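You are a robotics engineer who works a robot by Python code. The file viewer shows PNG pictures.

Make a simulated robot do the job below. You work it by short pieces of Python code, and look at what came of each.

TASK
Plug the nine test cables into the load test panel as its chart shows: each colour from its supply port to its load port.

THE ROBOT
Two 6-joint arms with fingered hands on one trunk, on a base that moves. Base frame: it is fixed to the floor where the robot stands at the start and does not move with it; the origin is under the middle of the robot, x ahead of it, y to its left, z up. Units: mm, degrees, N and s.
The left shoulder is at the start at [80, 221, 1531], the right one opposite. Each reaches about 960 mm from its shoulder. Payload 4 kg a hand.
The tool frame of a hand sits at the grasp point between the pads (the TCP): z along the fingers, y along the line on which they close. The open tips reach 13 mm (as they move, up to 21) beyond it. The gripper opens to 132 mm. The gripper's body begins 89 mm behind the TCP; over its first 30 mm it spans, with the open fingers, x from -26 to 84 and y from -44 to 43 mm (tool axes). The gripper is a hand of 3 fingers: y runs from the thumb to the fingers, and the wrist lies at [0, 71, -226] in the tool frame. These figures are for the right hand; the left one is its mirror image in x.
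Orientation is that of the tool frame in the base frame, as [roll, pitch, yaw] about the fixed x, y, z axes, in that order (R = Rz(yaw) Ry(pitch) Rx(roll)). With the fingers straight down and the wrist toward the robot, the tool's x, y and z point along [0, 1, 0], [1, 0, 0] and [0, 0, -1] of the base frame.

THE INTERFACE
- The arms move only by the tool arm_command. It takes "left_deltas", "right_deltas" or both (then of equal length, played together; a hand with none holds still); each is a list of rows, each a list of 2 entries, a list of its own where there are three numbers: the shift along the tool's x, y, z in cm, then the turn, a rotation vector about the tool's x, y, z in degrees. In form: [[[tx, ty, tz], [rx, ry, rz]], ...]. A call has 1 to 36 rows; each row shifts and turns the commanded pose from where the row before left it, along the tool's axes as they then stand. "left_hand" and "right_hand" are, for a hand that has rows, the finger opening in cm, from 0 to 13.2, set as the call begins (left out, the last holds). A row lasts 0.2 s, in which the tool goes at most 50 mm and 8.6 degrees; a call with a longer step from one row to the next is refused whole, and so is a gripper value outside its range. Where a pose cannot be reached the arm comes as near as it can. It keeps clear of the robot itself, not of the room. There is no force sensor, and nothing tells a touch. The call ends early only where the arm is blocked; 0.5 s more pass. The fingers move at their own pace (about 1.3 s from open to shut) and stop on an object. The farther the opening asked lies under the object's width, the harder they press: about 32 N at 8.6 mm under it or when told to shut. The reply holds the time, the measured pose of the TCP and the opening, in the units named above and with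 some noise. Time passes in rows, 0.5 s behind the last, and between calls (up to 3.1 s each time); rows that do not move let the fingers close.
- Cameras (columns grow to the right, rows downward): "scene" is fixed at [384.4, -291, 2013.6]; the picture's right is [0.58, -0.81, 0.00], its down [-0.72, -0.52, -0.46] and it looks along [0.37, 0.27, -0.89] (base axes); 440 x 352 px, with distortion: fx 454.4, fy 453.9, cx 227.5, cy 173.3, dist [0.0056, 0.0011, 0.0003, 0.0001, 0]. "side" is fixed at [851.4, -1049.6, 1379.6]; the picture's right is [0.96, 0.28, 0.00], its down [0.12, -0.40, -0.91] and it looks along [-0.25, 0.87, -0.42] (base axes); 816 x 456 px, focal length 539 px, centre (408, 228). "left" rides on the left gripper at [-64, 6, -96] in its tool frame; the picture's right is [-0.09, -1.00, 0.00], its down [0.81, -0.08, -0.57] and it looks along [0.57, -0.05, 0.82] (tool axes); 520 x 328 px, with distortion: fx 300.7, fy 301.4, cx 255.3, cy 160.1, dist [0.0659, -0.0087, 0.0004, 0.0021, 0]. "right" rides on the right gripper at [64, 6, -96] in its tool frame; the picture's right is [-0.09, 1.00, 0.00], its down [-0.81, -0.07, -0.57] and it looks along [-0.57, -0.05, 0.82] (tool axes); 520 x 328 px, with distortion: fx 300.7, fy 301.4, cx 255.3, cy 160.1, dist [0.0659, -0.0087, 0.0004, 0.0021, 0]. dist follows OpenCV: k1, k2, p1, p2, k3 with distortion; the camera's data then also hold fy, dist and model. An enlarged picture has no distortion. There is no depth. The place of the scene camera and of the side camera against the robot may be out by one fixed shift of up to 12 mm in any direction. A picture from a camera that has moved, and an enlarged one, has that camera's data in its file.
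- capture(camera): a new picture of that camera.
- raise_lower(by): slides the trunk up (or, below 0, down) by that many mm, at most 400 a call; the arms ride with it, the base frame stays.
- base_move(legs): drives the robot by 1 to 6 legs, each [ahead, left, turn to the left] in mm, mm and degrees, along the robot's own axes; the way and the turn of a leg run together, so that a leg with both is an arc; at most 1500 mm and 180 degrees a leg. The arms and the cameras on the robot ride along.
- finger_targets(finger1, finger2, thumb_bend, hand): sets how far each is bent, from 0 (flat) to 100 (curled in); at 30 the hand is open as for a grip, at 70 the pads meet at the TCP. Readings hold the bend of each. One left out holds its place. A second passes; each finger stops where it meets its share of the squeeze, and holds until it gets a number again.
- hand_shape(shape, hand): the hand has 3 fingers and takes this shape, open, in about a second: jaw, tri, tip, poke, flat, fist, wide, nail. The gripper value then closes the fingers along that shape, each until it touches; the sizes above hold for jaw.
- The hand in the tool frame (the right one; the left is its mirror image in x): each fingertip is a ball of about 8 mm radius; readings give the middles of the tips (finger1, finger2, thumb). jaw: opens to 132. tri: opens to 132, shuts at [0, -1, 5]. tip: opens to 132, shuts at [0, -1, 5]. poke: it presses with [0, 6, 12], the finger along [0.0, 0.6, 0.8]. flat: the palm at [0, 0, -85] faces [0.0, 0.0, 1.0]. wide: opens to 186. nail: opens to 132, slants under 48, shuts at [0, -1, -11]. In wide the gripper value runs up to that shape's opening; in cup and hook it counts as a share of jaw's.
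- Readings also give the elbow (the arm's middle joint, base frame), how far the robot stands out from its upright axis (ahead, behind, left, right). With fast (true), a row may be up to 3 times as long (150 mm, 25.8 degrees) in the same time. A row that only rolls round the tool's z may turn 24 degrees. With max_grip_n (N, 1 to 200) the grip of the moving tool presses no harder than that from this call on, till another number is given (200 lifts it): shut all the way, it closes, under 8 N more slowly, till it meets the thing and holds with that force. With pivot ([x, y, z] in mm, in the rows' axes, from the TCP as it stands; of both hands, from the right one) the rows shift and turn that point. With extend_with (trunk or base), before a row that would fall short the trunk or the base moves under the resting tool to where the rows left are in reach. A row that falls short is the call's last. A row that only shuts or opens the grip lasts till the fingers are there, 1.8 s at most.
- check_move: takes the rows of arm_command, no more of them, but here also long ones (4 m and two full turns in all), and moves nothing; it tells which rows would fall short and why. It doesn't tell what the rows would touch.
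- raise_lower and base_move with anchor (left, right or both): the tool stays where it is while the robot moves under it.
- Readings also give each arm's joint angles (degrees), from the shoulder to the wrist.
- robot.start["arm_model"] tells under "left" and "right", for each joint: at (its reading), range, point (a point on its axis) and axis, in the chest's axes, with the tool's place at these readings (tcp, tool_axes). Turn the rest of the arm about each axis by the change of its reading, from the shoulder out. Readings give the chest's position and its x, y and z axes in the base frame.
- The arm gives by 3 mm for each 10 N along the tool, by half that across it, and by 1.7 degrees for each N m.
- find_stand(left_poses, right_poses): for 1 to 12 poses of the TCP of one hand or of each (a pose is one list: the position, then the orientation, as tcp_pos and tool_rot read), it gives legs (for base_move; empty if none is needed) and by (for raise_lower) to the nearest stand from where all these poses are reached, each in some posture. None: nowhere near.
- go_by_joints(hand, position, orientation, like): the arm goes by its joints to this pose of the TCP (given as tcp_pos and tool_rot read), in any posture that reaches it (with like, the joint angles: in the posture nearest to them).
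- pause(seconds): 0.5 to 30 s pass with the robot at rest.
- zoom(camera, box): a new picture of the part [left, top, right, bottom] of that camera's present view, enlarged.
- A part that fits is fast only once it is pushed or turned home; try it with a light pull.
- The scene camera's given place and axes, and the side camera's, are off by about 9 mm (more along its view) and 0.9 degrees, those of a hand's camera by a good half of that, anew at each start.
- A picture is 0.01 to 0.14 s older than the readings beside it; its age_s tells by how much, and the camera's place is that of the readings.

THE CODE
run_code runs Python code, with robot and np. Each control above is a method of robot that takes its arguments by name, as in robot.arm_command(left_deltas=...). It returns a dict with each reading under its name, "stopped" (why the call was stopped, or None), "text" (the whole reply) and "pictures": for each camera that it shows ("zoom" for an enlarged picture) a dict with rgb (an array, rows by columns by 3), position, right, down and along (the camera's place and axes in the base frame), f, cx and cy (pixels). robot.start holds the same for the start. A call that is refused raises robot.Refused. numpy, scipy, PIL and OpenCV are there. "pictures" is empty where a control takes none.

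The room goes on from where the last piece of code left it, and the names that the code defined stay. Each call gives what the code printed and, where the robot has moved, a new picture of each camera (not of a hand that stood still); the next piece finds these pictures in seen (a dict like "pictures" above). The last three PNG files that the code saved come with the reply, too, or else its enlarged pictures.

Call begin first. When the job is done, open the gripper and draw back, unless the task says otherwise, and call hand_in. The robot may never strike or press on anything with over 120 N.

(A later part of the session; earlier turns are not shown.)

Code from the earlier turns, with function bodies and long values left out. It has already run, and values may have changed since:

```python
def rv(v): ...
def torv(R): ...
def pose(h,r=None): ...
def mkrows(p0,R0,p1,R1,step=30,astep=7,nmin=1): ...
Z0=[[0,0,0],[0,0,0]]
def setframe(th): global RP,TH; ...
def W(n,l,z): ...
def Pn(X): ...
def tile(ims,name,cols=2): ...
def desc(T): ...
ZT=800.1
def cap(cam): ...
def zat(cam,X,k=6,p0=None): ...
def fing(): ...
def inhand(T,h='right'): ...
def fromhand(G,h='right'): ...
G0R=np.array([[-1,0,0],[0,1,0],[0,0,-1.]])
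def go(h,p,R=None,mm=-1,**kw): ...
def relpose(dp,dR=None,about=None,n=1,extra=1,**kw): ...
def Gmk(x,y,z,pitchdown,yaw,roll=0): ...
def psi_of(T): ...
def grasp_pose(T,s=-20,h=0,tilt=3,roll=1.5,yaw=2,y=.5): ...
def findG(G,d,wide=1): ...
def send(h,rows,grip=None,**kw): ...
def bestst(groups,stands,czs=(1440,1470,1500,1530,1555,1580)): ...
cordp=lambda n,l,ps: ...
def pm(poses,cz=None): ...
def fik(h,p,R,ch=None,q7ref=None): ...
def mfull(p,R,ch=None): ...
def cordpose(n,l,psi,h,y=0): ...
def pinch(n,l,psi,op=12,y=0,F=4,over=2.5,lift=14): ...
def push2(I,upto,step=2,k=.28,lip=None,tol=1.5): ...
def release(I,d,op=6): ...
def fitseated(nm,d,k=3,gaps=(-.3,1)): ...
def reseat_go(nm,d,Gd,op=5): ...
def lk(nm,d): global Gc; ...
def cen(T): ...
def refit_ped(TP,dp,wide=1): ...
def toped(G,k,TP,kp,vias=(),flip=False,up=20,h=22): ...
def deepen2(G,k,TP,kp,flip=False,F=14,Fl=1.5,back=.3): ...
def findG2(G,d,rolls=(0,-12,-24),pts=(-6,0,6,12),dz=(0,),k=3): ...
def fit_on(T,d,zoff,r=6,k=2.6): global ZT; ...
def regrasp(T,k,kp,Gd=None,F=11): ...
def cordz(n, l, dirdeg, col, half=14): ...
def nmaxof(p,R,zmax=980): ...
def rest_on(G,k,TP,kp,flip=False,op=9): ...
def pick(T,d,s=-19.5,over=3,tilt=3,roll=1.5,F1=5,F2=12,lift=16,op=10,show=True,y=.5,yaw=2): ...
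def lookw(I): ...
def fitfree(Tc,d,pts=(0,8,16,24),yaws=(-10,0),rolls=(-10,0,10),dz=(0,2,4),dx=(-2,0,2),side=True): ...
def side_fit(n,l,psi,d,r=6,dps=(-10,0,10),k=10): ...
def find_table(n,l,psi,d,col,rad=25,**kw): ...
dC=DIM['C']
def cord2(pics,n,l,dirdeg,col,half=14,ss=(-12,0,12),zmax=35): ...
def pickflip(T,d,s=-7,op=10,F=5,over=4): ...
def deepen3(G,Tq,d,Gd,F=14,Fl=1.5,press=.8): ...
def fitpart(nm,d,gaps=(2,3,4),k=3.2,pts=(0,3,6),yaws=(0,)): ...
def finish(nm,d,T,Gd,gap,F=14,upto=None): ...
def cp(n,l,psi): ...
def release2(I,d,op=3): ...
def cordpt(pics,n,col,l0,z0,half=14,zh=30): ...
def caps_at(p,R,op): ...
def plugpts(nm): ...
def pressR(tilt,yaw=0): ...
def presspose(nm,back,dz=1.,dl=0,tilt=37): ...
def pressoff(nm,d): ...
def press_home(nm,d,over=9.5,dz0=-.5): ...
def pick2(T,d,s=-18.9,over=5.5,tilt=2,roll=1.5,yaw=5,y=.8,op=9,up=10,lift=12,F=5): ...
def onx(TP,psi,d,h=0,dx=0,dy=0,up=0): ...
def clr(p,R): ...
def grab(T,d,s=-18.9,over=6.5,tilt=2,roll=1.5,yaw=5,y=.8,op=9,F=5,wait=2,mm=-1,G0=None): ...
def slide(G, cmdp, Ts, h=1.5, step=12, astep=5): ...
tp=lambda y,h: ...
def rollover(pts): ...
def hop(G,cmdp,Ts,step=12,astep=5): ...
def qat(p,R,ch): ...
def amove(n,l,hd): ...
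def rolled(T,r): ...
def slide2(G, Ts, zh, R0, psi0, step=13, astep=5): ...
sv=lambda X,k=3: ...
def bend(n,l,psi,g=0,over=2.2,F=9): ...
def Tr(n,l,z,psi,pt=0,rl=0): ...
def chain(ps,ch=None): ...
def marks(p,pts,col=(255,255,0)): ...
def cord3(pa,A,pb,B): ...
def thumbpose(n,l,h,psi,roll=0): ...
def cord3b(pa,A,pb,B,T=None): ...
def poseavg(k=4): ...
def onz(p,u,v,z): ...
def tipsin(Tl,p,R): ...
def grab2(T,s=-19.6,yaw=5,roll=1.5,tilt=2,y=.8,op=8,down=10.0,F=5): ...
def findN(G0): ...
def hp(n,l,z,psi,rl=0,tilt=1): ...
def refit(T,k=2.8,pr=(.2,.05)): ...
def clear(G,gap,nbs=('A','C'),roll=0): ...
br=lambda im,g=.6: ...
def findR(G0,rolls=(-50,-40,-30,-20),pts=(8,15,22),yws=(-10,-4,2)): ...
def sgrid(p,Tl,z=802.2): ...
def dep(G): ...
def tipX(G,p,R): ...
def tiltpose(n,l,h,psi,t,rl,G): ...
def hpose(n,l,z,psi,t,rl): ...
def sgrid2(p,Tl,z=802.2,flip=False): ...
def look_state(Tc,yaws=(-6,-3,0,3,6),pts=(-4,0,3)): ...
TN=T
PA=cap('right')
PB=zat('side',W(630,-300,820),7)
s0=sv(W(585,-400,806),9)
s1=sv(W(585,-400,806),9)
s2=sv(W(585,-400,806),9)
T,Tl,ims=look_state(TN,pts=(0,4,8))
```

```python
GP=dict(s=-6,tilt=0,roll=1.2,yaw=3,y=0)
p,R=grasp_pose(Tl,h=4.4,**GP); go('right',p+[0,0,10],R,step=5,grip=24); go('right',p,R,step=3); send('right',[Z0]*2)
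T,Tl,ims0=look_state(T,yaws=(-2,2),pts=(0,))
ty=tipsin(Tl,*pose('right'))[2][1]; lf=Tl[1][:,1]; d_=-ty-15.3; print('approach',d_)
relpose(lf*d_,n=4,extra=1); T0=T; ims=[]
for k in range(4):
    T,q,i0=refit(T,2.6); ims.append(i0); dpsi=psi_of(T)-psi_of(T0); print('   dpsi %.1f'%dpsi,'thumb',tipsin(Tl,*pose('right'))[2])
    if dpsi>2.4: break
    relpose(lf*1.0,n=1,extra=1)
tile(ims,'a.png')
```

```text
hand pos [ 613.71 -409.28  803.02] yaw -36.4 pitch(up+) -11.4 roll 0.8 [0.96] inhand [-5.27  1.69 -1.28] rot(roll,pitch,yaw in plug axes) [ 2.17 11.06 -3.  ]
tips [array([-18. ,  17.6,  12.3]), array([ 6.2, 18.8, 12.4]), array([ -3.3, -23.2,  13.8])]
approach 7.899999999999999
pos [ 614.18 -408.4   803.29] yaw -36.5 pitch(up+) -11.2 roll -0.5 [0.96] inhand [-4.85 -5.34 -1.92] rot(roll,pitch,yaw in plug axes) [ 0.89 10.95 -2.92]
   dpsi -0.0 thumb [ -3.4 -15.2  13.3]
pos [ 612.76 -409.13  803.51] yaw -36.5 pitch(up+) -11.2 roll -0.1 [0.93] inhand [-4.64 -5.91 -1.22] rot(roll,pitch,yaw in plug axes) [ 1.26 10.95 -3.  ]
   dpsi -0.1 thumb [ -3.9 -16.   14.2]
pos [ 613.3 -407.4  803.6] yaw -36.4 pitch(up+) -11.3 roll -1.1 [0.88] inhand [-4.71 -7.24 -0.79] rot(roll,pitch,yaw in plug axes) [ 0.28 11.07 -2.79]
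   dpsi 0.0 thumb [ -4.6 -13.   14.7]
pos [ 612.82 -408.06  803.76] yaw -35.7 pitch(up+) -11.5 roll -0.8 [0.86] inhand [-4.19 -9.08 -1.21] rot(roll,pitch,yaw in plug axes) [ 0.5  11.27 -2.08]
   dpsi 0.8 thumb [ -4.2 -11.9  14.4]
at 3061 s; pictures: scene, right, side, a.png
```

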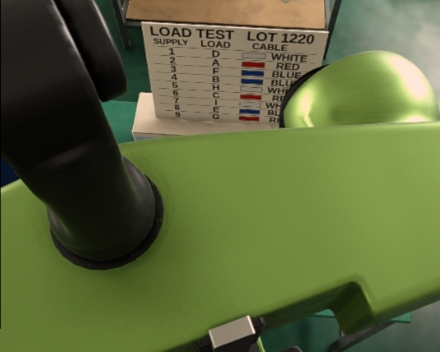

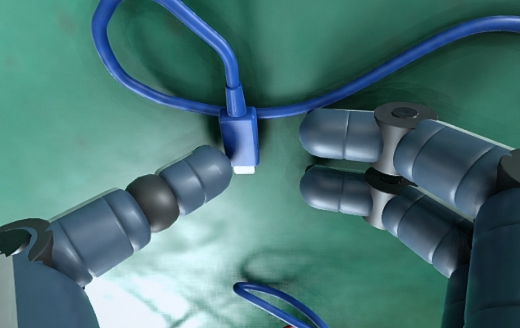

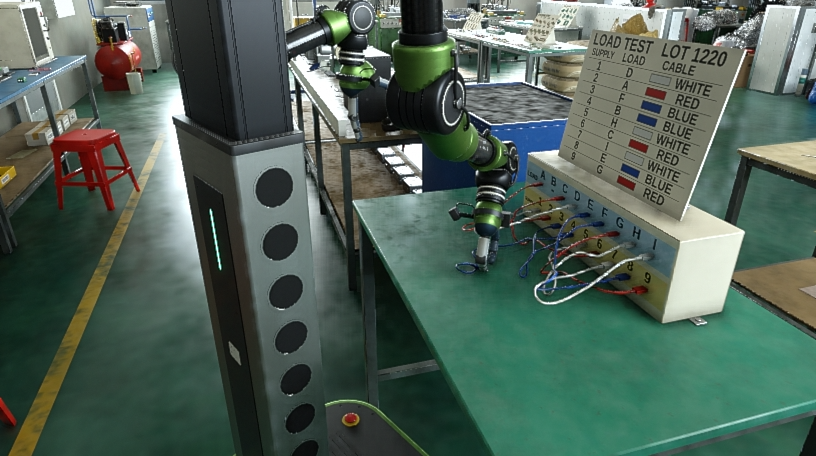

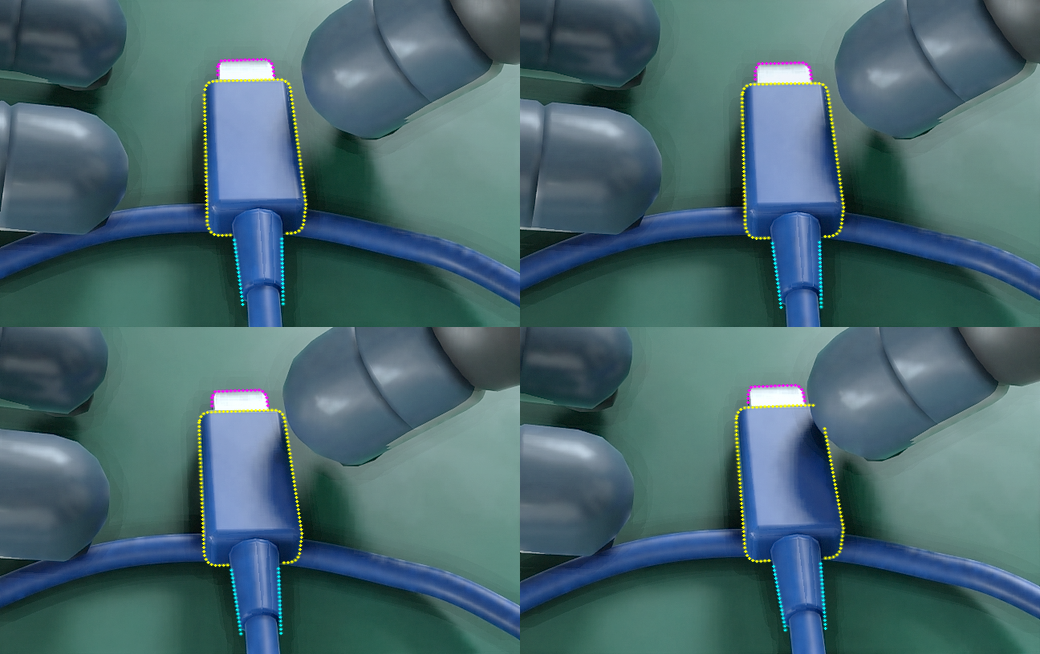

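```python
ims=[]
for k in range(4):
    T,q,i0=refit(T,2.6); ims.append(i0); dpsi=psi_of(T)-psi_of(T0); print('   dpsi %.1f'%dpsi,'thumb',tipsin(Tl,*pose('right'))[2])
    if dpsi>3.2: break
    relpose(lf*1.0,n=1,extra=1)
relpose(-lf*6,n=3,extra=1)
T,Tl,im=look_state(T,yaws=(-2,1),pts=(0,4))
tile(ims[-2:]+im,'a.png')
```

```text
pos [ 612.87 -407.94  803.84] yaw -35.6 pitch(up+) -11.7 roll -1.4 [0.88] inhand [-4.17 -9.05 -1.29] rot(roll,pitch,yaw in plug axes) [-0.06 11.46 -1.92]
   dpsi 0.9 thumb [ -4.2 -11.8  14.4]
pos [ 613.92 -407.05  803.07] yaw -33.9 pitch(up+) -11.5 roll -2.4 [0.88] inhand [-3.9  -9.04 -1.72] rot(roll,pitch,yaw in plug axes) [-1.3  11.21 -0.09]
   dpsi 2.5 thumb [ -3.7 -10.5  13.2]
pos [ 614.32 -406.29  803.3 ] yaw -31.5 pitch(up+) -11.6 roll -1.5 [0.87] inhand [-3.82 -9.19 -1.24] rot(roll,pitch,yaw in plug axes) [-0.63 11.24  2.18]
   dpsi 5.0 thumb [-3.7 -9.5 13.9]
hand pos [ 613.63 -408.75  802.89] yaw -37.9 pitch(up+) -10.8 roll 0.9 [1.0] inhand [-5.37 -5.4  -0.71] rot(roll,pitch,yaw in plug axes) [ 2.39 10.47 -4.47]
tips [array([-19.1,  24.2,  12.6]), array([ 5.1, 26. , 12.7]), array([ -3.3, -16.2,  14.1])]
at 3064 s; pictures: scene, right, side, a.png
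```

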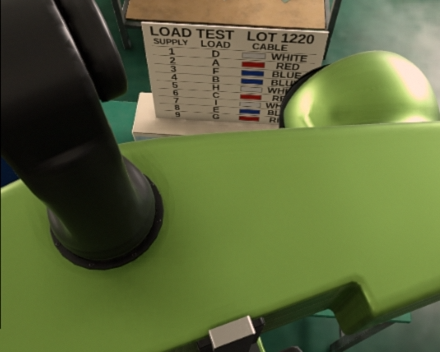

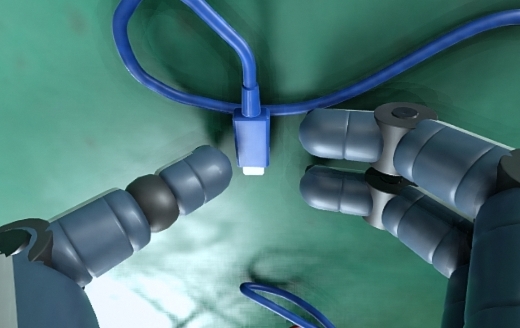

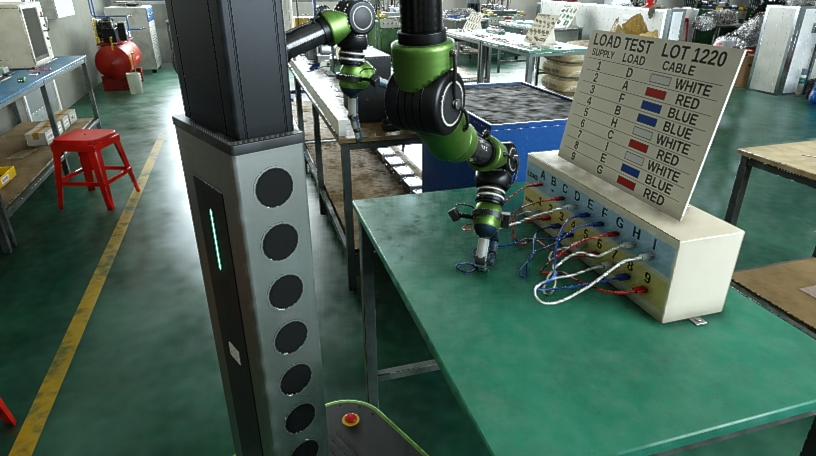

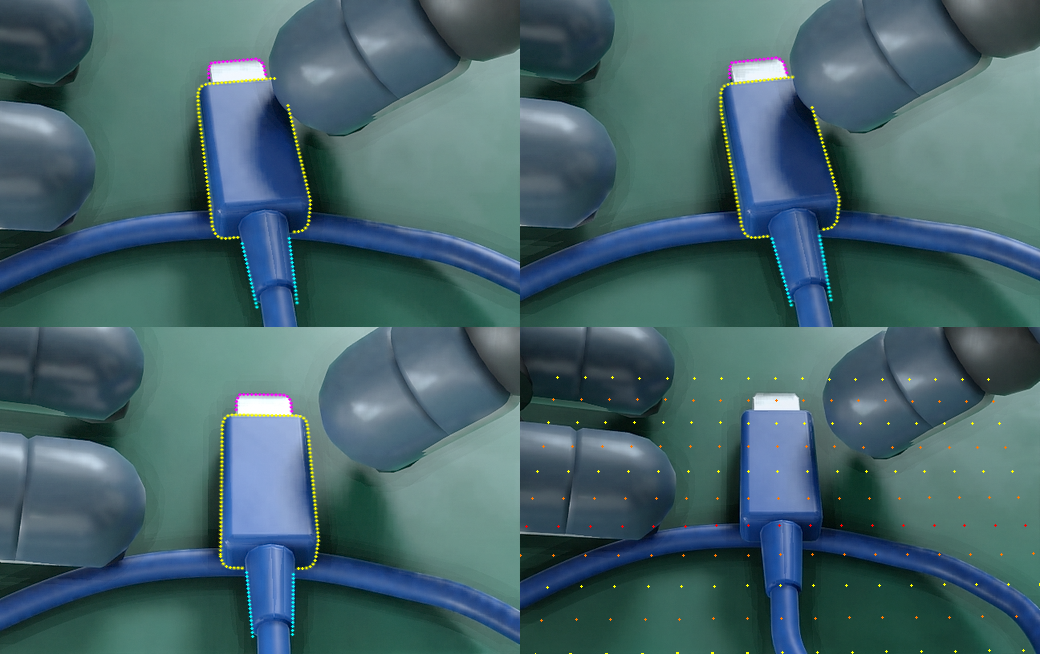

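```python
relpose(W(0,0,8),n=2)
GP=dict(s=-19.4,tilt=0,roll=1.2,yaw=10,y=-.2)
go('right',*grasp_pose(Tl,h=12,**GP),step=5,astep=4,grip=18.5); go('right',*grasp_pose(Tl,h=6,**GP),step=4); send('right',[Z0]*2)
T,q,i0=refit(T); Gh=inhand(T); Tl=(T[0]*[1,1,0]+[0,0,ZT+3.25],RP@rv([0,0,psi_of(T)]))
p,R=grasp_pose(Tl,h=-2.2,**GP); CMD=(p,R)
go('right',p,R,step=3); send('right',[Z0]*2)
print(Pn(pose('right')[0]),fing())
T,q,i1=refit(T); Tl=(T[0]*[1,1,0]+[0,0,ZT+3.25],RP@rv([0,0,psi_of(T)])); print(tipsin(Tl,*pose('right')),dep(inhand(T)))
tile([i0,i1,sv(T[0]+T[1]@[-14,0,0],10),sgrid(zat('right',T[0]+T[1]@[-24,0,0],1.8),Tl)],'a.png')
```

```text
pos [ 613.59 -409.12  802.58] yaw -38.5 pitch(up+) -10.4 roll 0.6 [0.93] inhand [-19.94  -4.58   2.58] rot(roll,pitch,yaw in plug axes) [  2.89  10.03 -10.77]
[ 598.4  -396.22  797.3 ] w 19.2 tips [[12.3, 16.6, -11.0], [-12.1, 18.4, -10.3], [-0.1, -17.5, -11.9]]
pos [ 613.64 -408.52  802.24] yaw -39.6 pitch(up+) -10.3 roll 0.8 [0.97] inhand [-19.3   -3.46  -4.82] rot(roll,pitch,yaw in plug axes) [  3.17  10.39 -10.44]
[array([-34.8,  14.1,   7.8]), array([-11.1,  20.3,   7.1]), array([-16.4, -17.1,   9.5])] [-6.7, -7.9, -10.9]
at 3069 s; pictures: scene, right, side, a.png
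```

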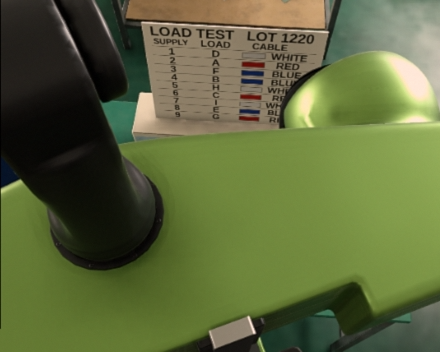

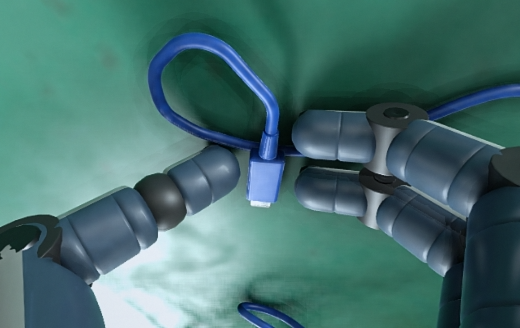

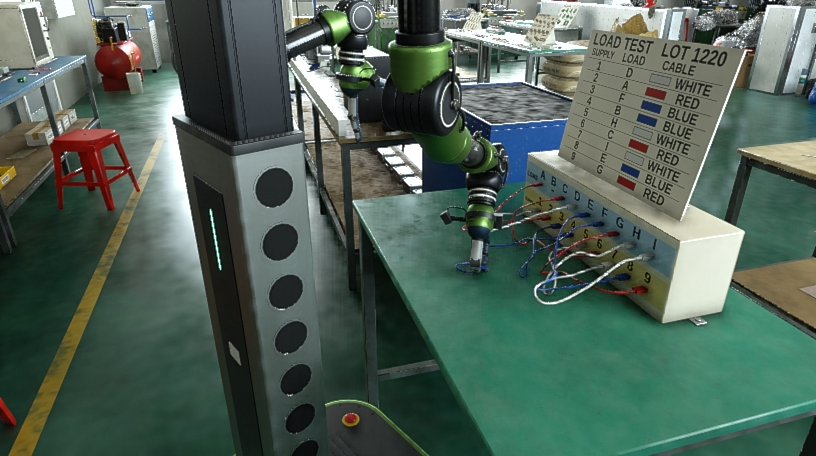

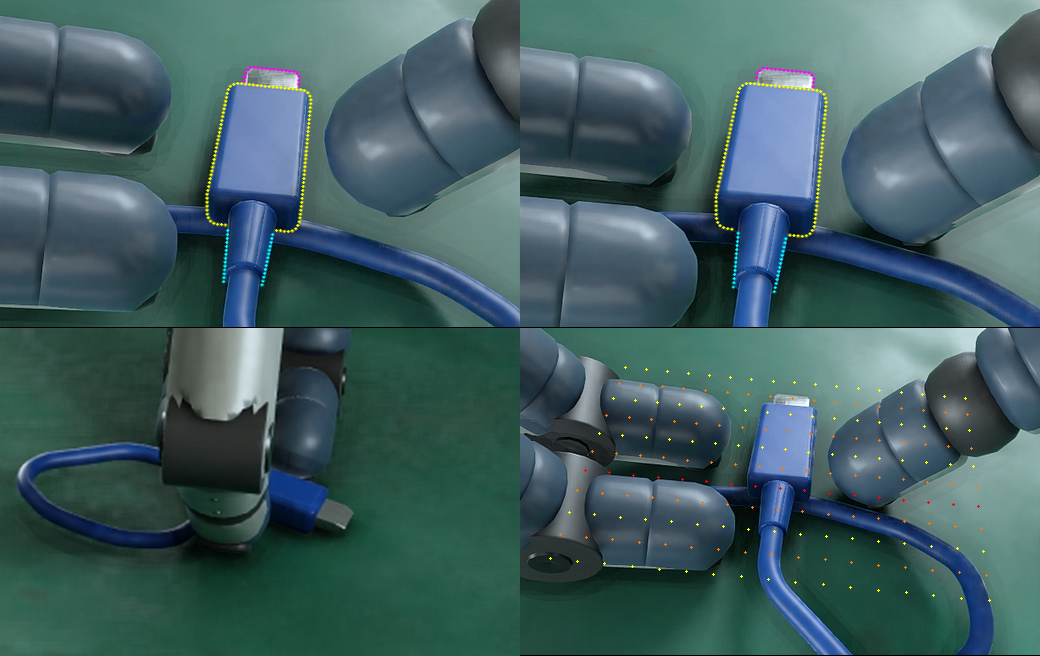

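```python
send('right',[Z0],grip=0,max_grip_n=4); send('right',[Z0]*3)
print(Pn(pose('right')[0]),fing())
G,q,i0=findG(Gmk(-19.2,-2.6,-5.6,10,-7.5,3),dC,.8); print(dep(G))
p0,R0=pose('right')
send('right',mkrows(np.array([p0[0],p0[1],CMD[0][2]]),R0,p0+[0,0,8],R0,step=2.5)+[Z0]*2)
G,q,i1=findG(G,dC,.8); T=fromhand(G); print(desc(T),Pn(pose('right')[0]),dep(G))
tile([i0,i1,sv(T[0]+T[1]@[-14,0,0],10)],'a.png')
```

```text
[ 598.01 -396.09  797.1 ] w 7.9 tips [[12.2, 11.0, -10.9], [-12.7, 12.5, -11.6], [-0.2, -13.1, -13.2]]
inhand [-19.92  -2.7   -5.56] rot(roll,pitch,yaw in plug axes) [-1.16  9.9  -6.8 ] [0.91] w 7.9 tips [[12.2, 11.0, -10.9], [-12.7, 12.5, -11.6], [-0.2, -13.1, -13.2]]
[-7.0, -8.9, -11.1]
inhand [-20.26  -2.51  -4.22] rot(roll,pitch,yaw in plug axes) [-0.45 11.28 -6.45] [0.92] w 6.9 tips [[12.2, 11.0, -10.9], [-12.6, 12.1, -10.1], [0.2, -12.6, -12.0]]
pos [ 615.67 -408.9   810.14] yaw -35.9 pitch(up+) -11.2 roll -2.2 [ 599.14 -396.92  805.9 ] [-6.0, -8.0, -10.7]
at 3072 s; pictures: scene, right, side, a.png
```

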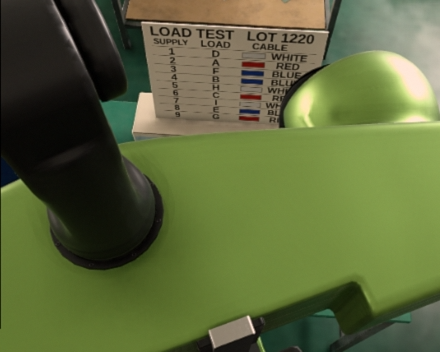

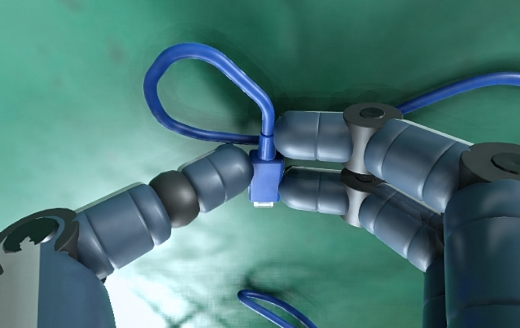

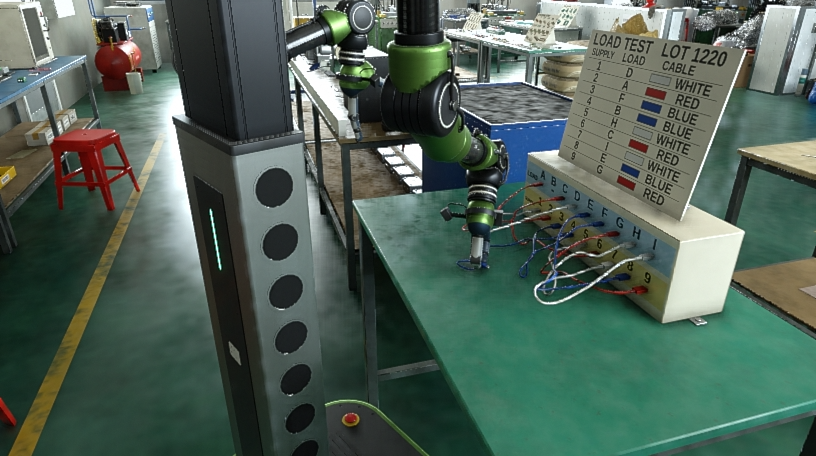

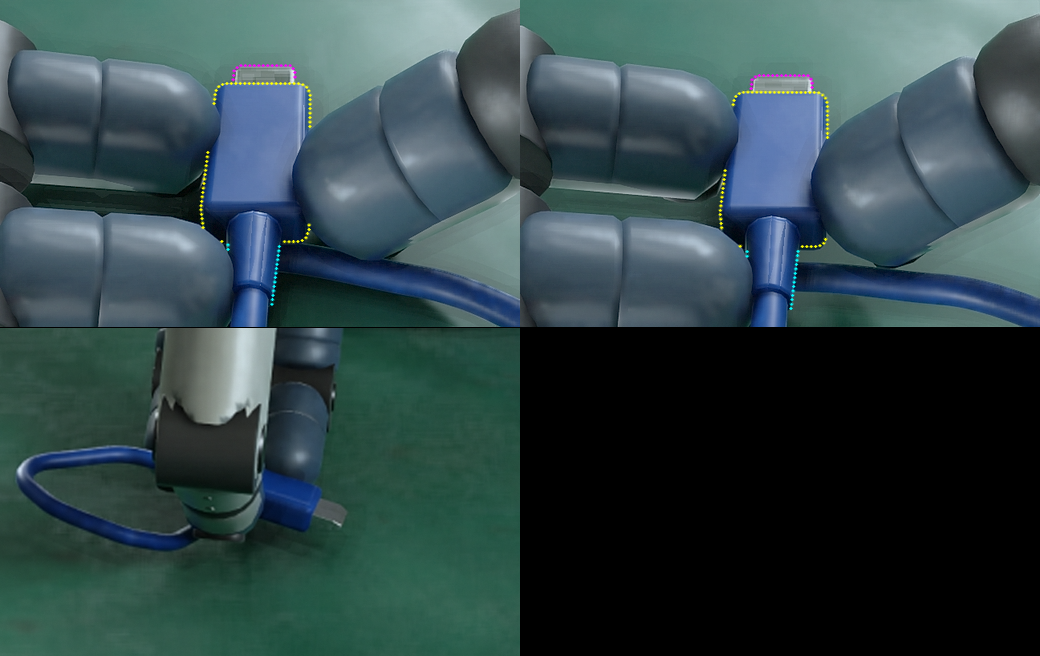

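```python
ps=[hpose(594,-396,838,-22,0,-3),hpose(578,-391,866,3,0,-2),hpose(571,-388,868,14,0,0)]
print(chain(ps))
rows=[]; p,R=pose('right')
for pn,Rn in ps: rows+=mkrows(p,R,pn,Rn,step=9,astep=4); p,R=pn,Rn
send('right',rows+[Z0])
G,q,i1=findG(G,dC,.7); print(dep(G)); s0=sv(fromhand(G)[0]+W(-15,0,-15),7)
go('right',*hpose(572,-388,818,13,0,1.2),step=10); send('right',[Z0])
G,q,i2=findG(G,dC,.7); T=fromhand(G); print(dep(G),desc(T))
Tl=(T[0]*[1,1,0]+[0,0,ZT+3.25],RP@rv([0,0,psi_of(T)]))
tile([i1,s0,sgrid(zat('right',T[0]+T[1]@[-14,0,0],1.3),Tl),sgrid2(zat('side',T[0]+T[1]@[-14,0,-10],10),Tl)[64:392,148:668]],'a.png')
```

```text
[7, 7, 8]
inhand [-19.9   -2.56  -4.48] rot(roll,pitch,yaw in plug axes) [-1.14 10.73 -6.74] [1.0] w 6.9 tips [[12.2, 11.0, -10.9], [-12.6, 12.1, -10.1], [0.2, -12.6, -12.0]]
[-6.0, -8.1, -10.5]
inhand [-19.95  -2.55  -4.41] rot(roll,pitch,yaw in plug axes) [-1.11 10.73 -6.78] [0.98] w 6.9 tips [[12.2, 11.0, -10.9], [-12.6, 12.1, -10.1], [0.2, -12.6, -12.0]]
[-6.0, -8.0, -10.4] pos [ 594.06 -384.61  823.73] yaw 6.1 pitch(up+) -10.6 roll -3.0
at 3077 s; pictures: scene, right, side, a.png
```

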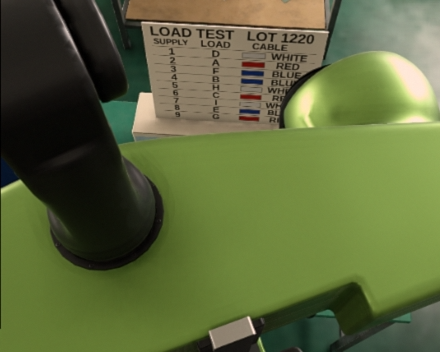

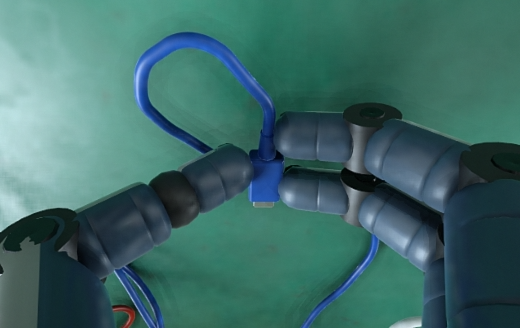

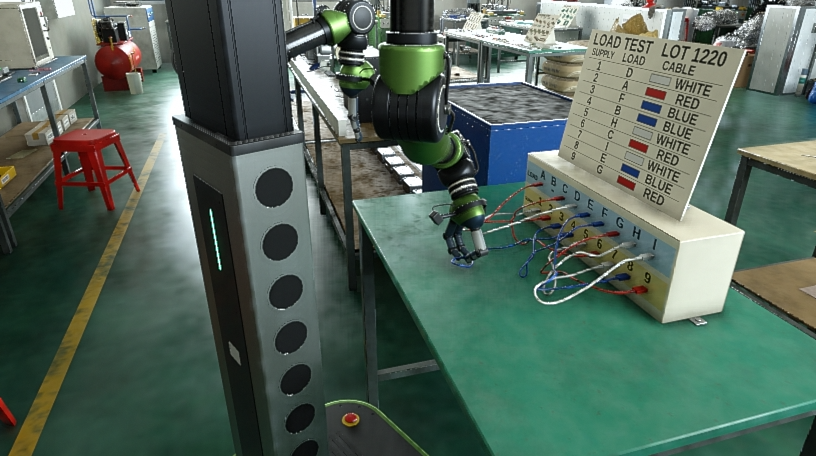

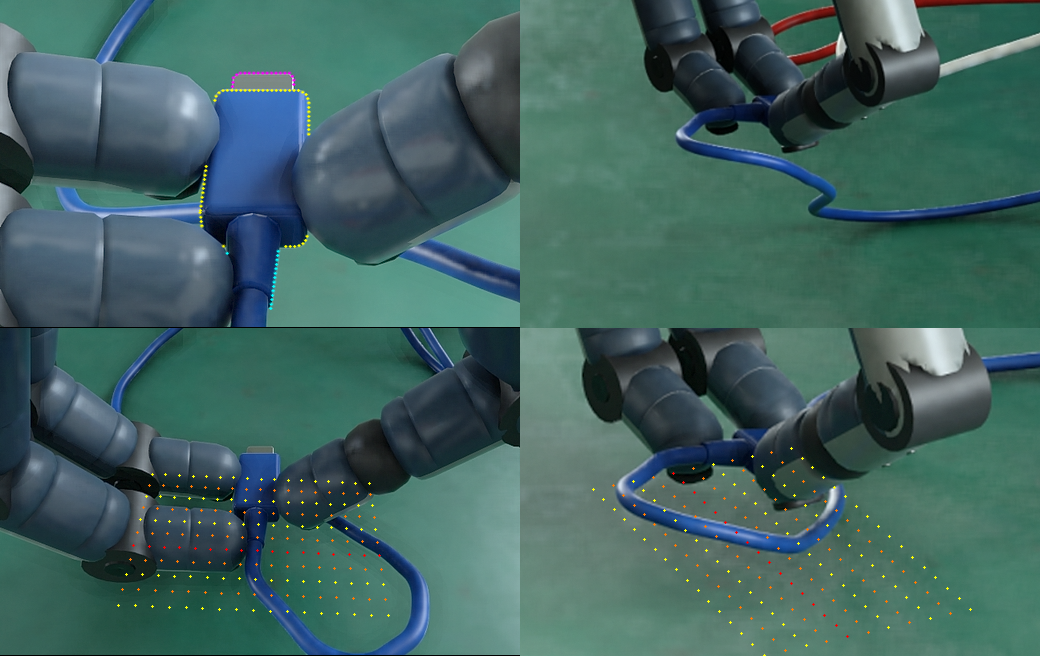

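```python
go('right',*hpose(576,-387.5,805.5,13,0,1.2),step=4); send('right',[Z0])
G,q,i1=findG(G,dC,.7); T=fromhand(G); print(dep(G),desc(T),Pn(pose('right')[0]))
Tl=(T[0]*[1,1,0]+[0,0,ZT+3.25],RP@rv([0,0,psi_of(T)]))
PB=zat('side',T[0]+T[1]@[-10,0,-5],14)
tile([sgrid(zat('right',T[0]+T[1]@[-14,0,0],1.3),Tl),sgrid(zat('right',T[0]+T[1]@[-14,0,0],2.4),Tl),sgrid2(PB,Tl)[64:392,148:668],PB['rgb'][64:392,148:668]],'a.png')
```

```text
inhand [-19.88  -2.54  -4.51] rot(roll,pitch,yaw in plug axes) [-1.41 10.75 -6.87] [0.98] w 6.9 tips [[12.2, 11.0, -10.9], [-12.6, 12.1, -10.1], [0.2, -12.6, -12.0]]
[-6.0, -8.1, -10.5] pos [ 595.13 -385.42  809.07] yaw 5.4 pitch(up+) -10.2 roll -3.5 [ 575.23 -387.41  804.4 ]
at 3079 s; pictures: scene, right, side, a.png
```

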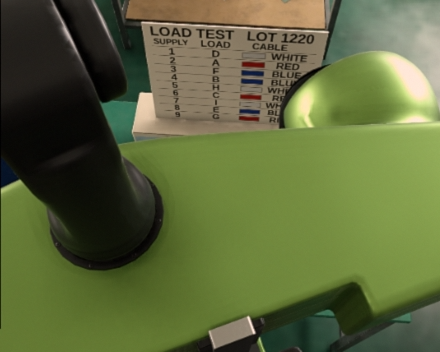

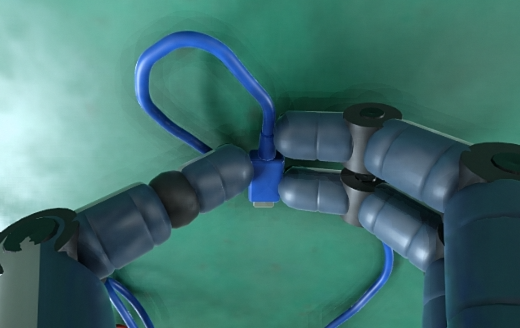

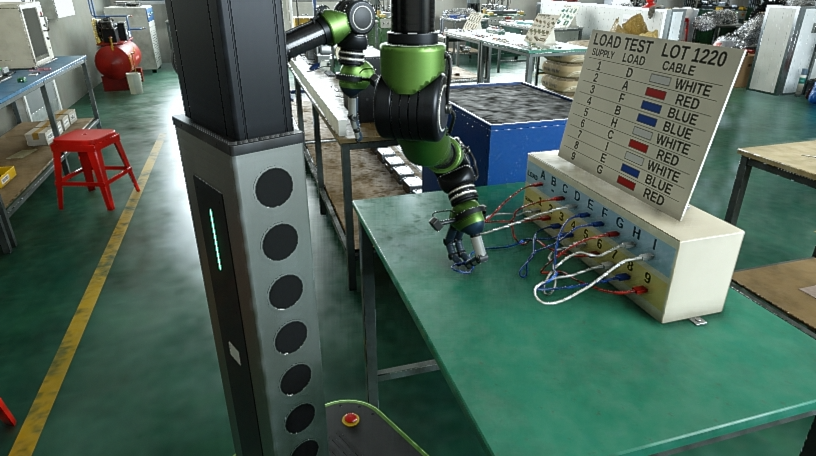

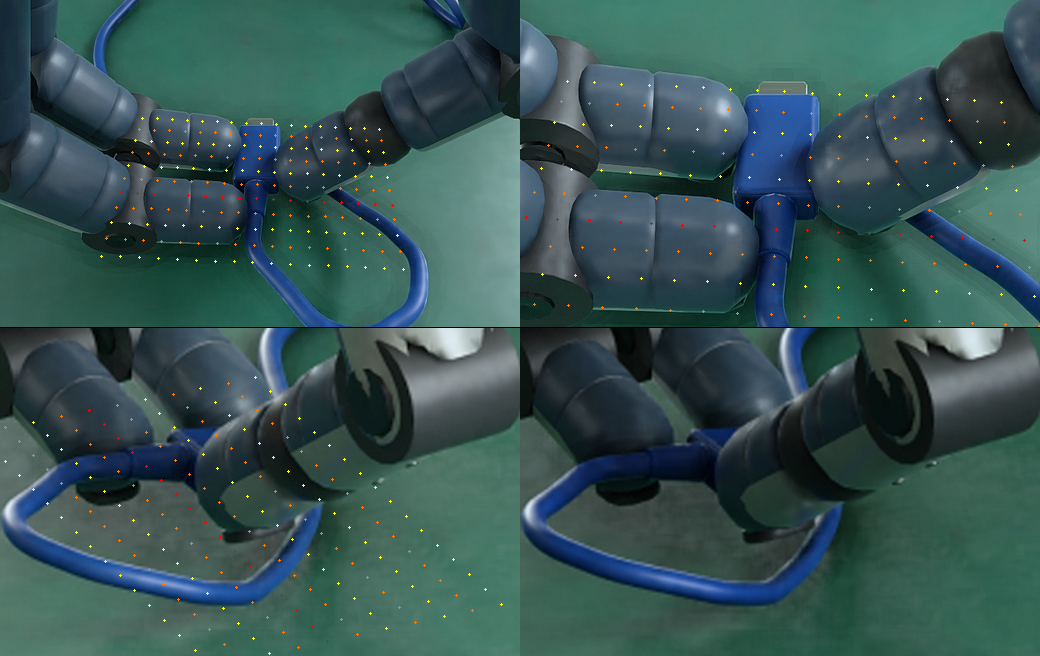

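```python
fw=Tl[1][:,0]
relpose(2*fw,n=1,extra=0); relpose(W(0,0,-2),n=2,extra=0)
send('right',[Z0]*1,grip=0,max_grip_n=2.5)
ims=[]
for d_ in (1.3,1.3):
    relpose(W(0,0,-d_),n=2,extra=1)
    G,q,i1=findG((G[0]+[0,0,-.5],G[1]@rv([0,-1,0])),dC,.8); T=fromhand(G); print('   ',Pn(pose('right')[0]),dep(G))
    ims+=[i1,sv(T[0]+T[1]@[-10,0,0],12)]
tile(ims,'a.png')
```

```text
inhand [-19.28  -2.66  -5.32] rot(roll,pitch,yaw in plug axes) [-1.01 10.98 -7.47] [1.0] w 7.4 tips [[12.2, 11.0, -10.9], [-12.6, 12.1, -10.1], [0.2, -12.6, -12.0]]
    [ 576.69 -387.15  801.3 ] [-6.8, -8.9, -11.4]
inhand [-19.67  -2.96  -5.48] rot(roll,pitch,yaw in plug axes) [-1.76  9.61 -8.33] [1.0] w 7.4 tips [[11.9, 11.7, -11.2], [-12.6, 12.1, -10.1], [0.2, -12.6, -12.0]]
    [ 577.   -388.17  800.4 ] [-6.7, -8.7, -10.8]
at 3082 s; pictures: scene, right, side, a.png
```

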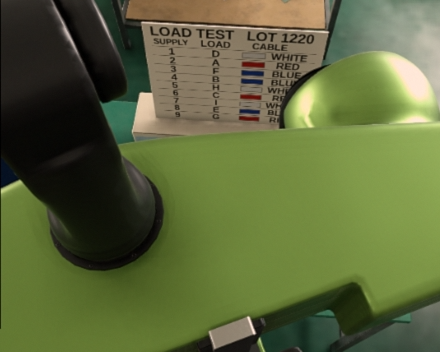

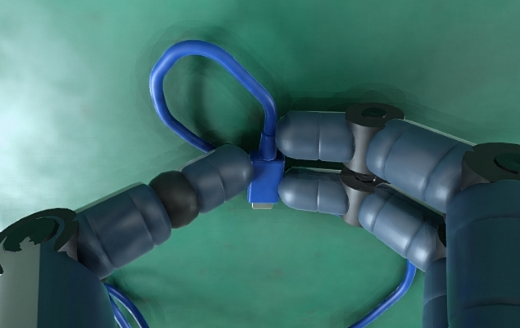

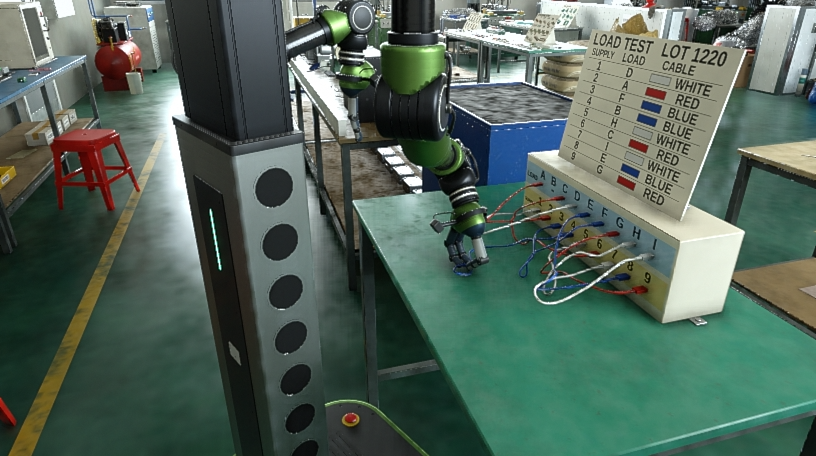

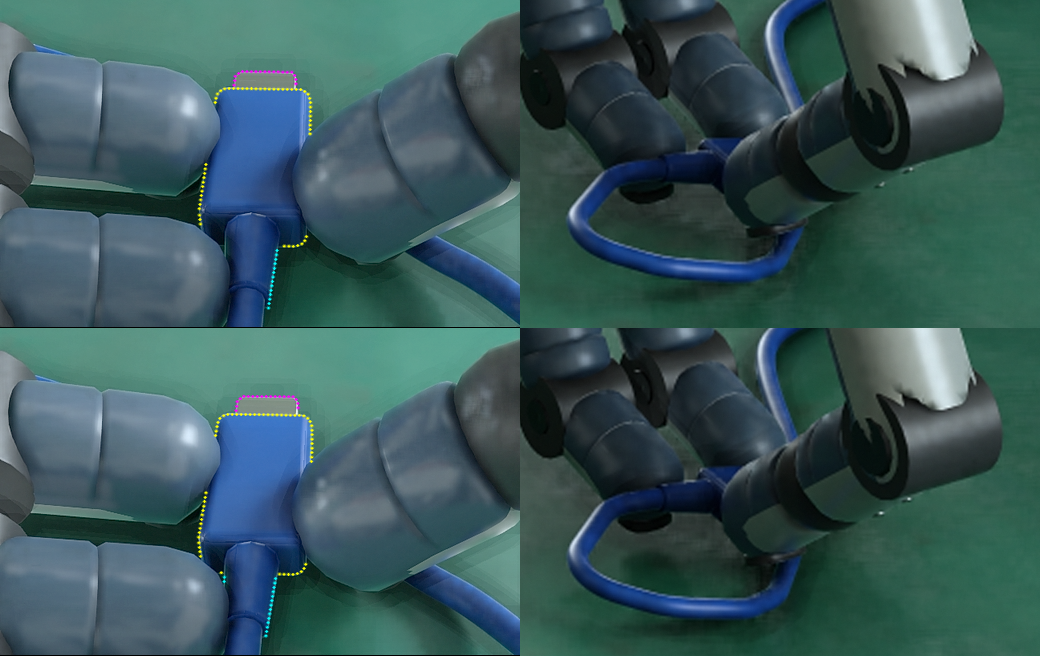

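```python
ims=[]
for d_ in (1.2,1.2):
    relpose(W(0,0,-d_),n=2,extra=1)
    G,q,i1=findG((G[0]+[0,0,-.7],G[1]@rv([0,-1.5,0])),dC,.8); T=fromhand(G); print('   ',Pn(pose('right')[0]),dep(G))
    ims+=[i1,sv(T[0]+T[1]@[-10,0,0],12)]
    if torv(G0R.T@G[1])[1]<4.5: break
tile(ims,'a.png')
```

```text
inhand [-19.21  -2.87  -6.41] rot(roll,pitch,yaw in plug axes) [-2.59  8.91 -8.2 ] [0.98] w 7.9 tips [[11.9, 11.7, -11.2], [-12.6, 12.1, -10.1], [0.2, -12.6, -12.0]]
    [ 576.34 -388.47  798.8 ] [-7.4, -9.4, -11.2]
inhand [-19.46  -3.04  -6.78] rot(roll,pitch,yaw in plug axes) [-4.28  8.35 -8.3 ] [0.99] w 8.2 tips [[11.9, 11.7, -11.2], [-12.6, 12.1, -10.1], [-0.4, -12.7, -13.6]]
    [ 576.99 -388.76  799.5 ] [-7.5, -9.8, -11.1]
at 3084 s; pictures: scene, side, a.png
```

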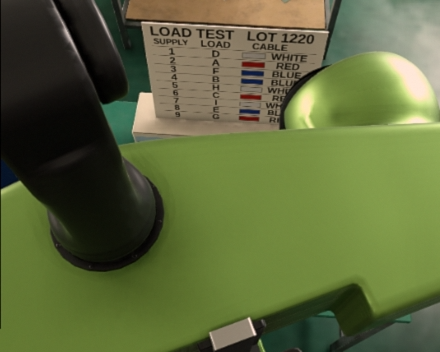

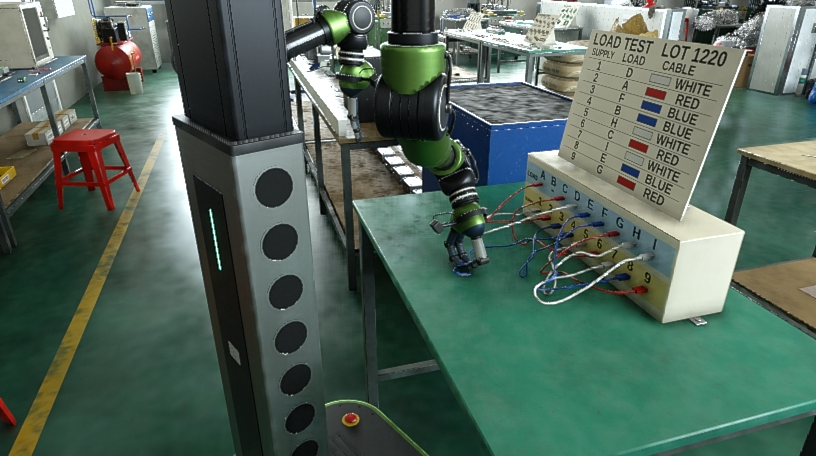

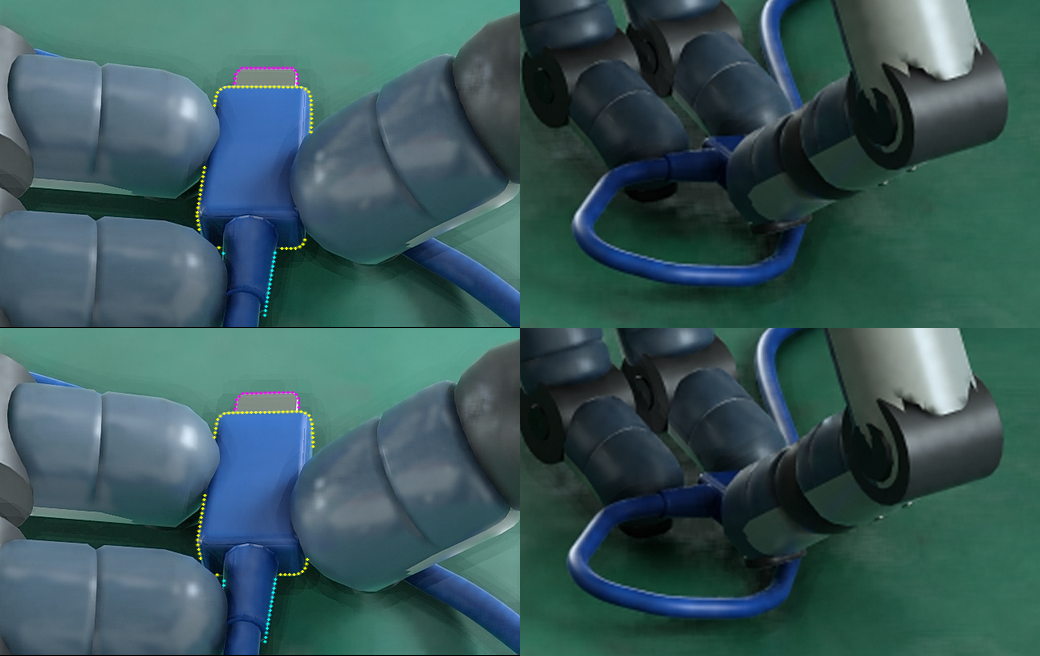

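```python
ims=[]
relpose(W(0,0,.8),n=1,extra=0)
for d_ in (2,2):
    relpose(-fw*d_,n=2,extra=1)
    G,q,i1=findG(G,dC,.8); T=fromhand(G); print('   ',Pn(pose('right')[0]),dep(G))
    ims+=[i1,sv(T[0]+T[1]@[-10,0,0],12)]
tile(ims,'a.png')
```

```text
inhand [-19.33  -3.15  -6.89] rot(roll,pitch,yaw in plug axes) [-4.63  8.15 -8.58] [0.96] w 8.2 tips [[11.9, 11.7, -11.2], [-12.6, 12.1, -10.1], [-0.4, -12.7, -13.6]]
    [ 576.15 -387.64  798.  ] [-7.5, -9.9, -11.1]
inhand [-19.55  -3.14  -6.7 ] rot(roll,pitch,yaw in plug axes) [-4.83  8.19 -8.62] [0.97] w 8.2 tips [[11.9, 11.7, -11.2], [-12.6, 12.1, -10.1], [-0.4, -12.7, -13.6]]
    [ 574.08 -386.81  798.7 ] [-7.4, -9.7, -10.9]
at 3086 s; pictures: scene, side, a.png
```

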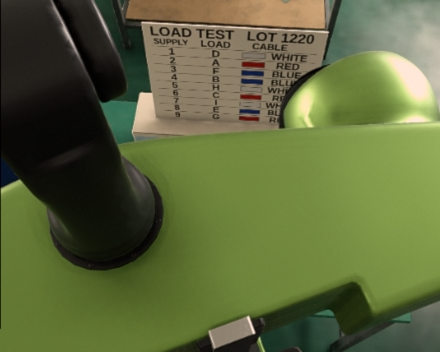

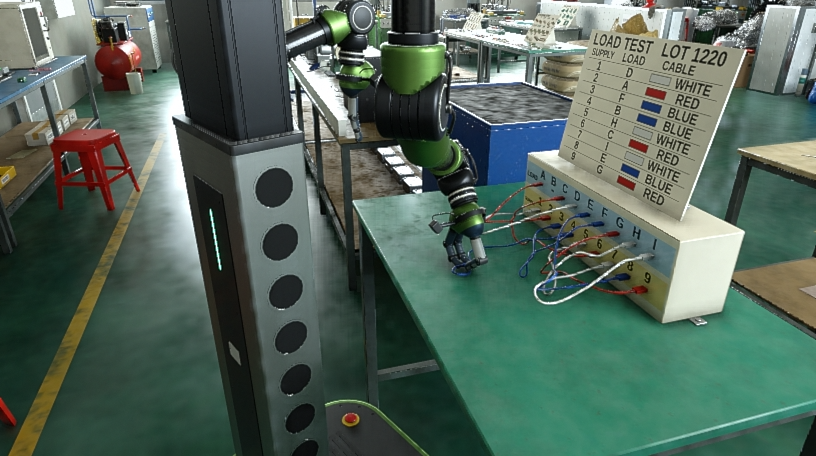

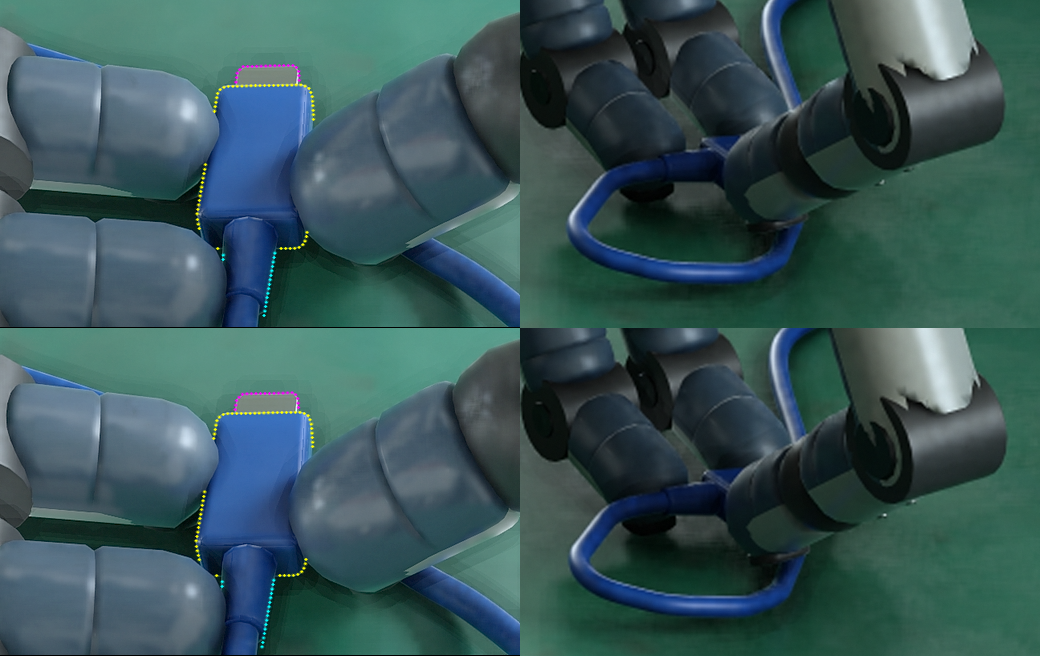

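```python
ims=[]
send('right',[Z0]*2,grip=0,max_grip_n=1)
for d_ in (0,1.2):
    if d_: relpose(W(0,0,-d_),n=2,extra=2)
    G,q,i1=findG((G[0]+[0,0,-.5],G[1]@rv([0,-1,0])),dC,.8); T=fromhand(G); print('   ',Pn(pose('right')[0]),dep(G))
    ims+=[i1,sv(T[0]+T[1]@[-10,0,0],12)]
    if torv(G0R.T@G[1])[1]<4.5: break
tile(ims,'a.png')
```

```text
inhand [-19.32  -2.89  -7.12] rot(roll,pitch,yaw in plug axes) [-4.39  7.58 -8.23] [0.98] w 8.5 tips [[11.9, 11.7, -11.2], [-12.2, 11.6, -11.6], [-0.4, -12.7, -13.6]]
    [ 573.85 -386.78  798.7 ] [-7.7, -9.9, -11.0]
inhand [-19.4   -2.72  -7.47] rot(roll,pitch,yaw in plug axes) [-4.64  7.   -7.97] [0.98] w 8.6 tips [[11.9, 11.7, -11.2], [-12.2, 11.6, -11.6], [-0.4, -12.7, -13.6]]
    [ 573.49 -386.79  798.3 ] [-8.0, -10.1, -11.0]
at 3087 s; pictures: scene, side, a.png
```

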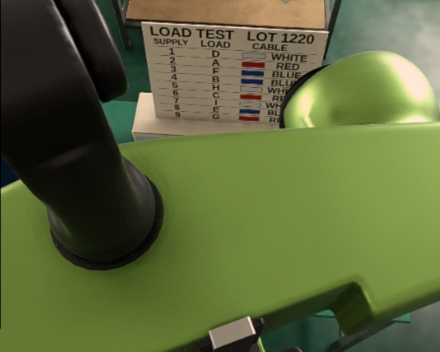

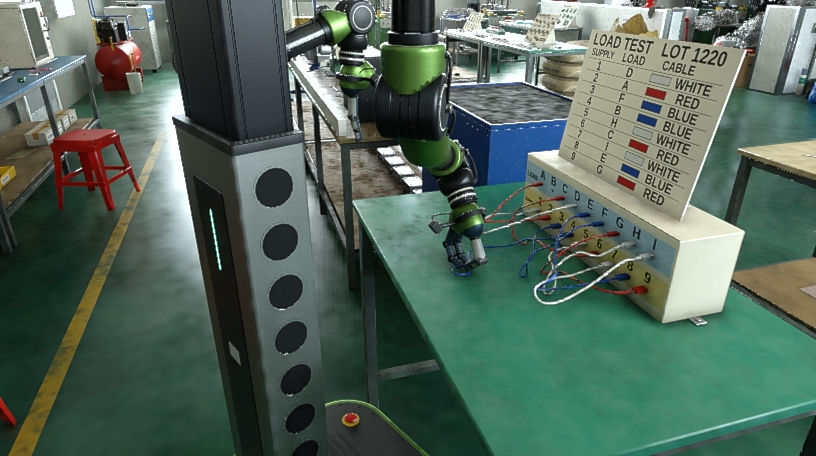

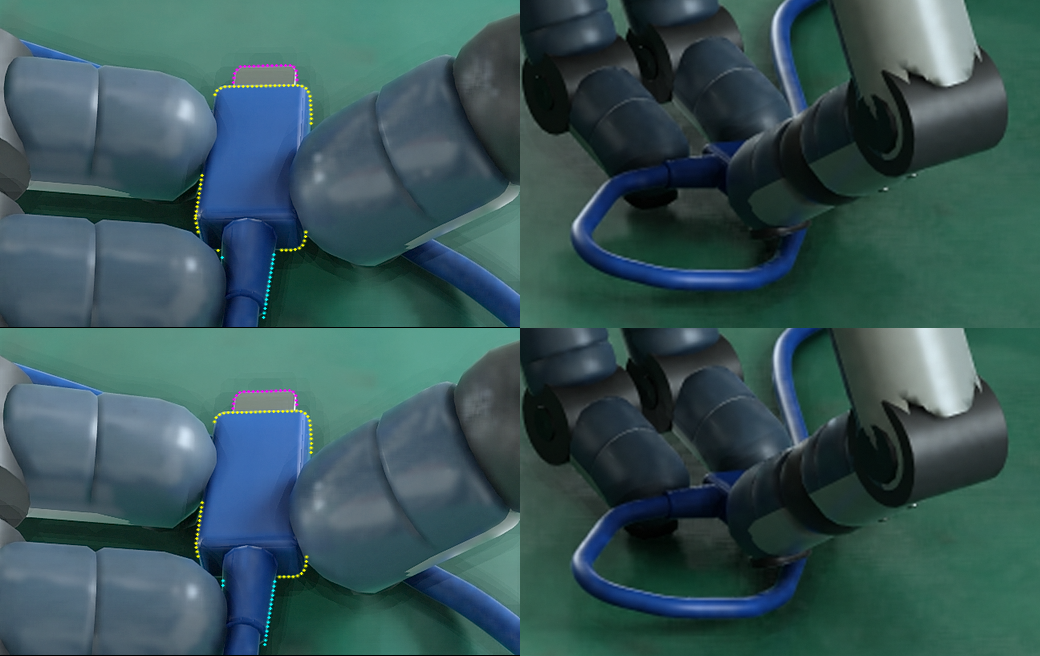

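```python
send('right',[Z0]*1,grip=0,max_grip_n=2.5)
relpose(W(0,0,4),n=2,extra=0)
p0,R0=pose('right'); fw=-R0[:,0]*[1,1,0]
Rn=rv([0,0,-12])@R0@rv([-2.5,0,0]); print(Rn[:,1][2],R0[:,1][2])
relpose(fw*2.5,Rn@R0.T,p0+fw*12,n=5); 
G,q,i1=findG(G,dC,.8); T=fromhand(G); print('   ',Pn(pose('right')[0]),dep(G),desc(T))
Tl=(T[0]*[1,1,0]+[0,0,ZT+3.25],RP@rv([0,0,psi_of(T)]))
tile([i1,sv(T[0]+T[1]@[-10,0,0],12),sgrid(zat('right',T[0]+T[1]@[-14,0,0],1.6),Tl)],'a.png')
```

```text
0.019197179245899275 -0.024431843242400143
inhand [-19.73  -2.54  -5.8 ] rot(roll,pitch,yaw in plug axes) [-0.74  9.34 -7.41] [0.97] w 8.0 tips [[11.9, 11.7, -11.2], [-12.2, 11.6, -11.6], [0.0, -13.6, -12.0]]
    [ 574.75 -385.93  800.7 ] [-7.1, -8.9, -11.0] pos [ 594.52 -388.19  806.48] yaw -6.1 pitch(up+) -9.3 roll -0.0
at 3090 s; pictures: scene, right, side, a.png
```

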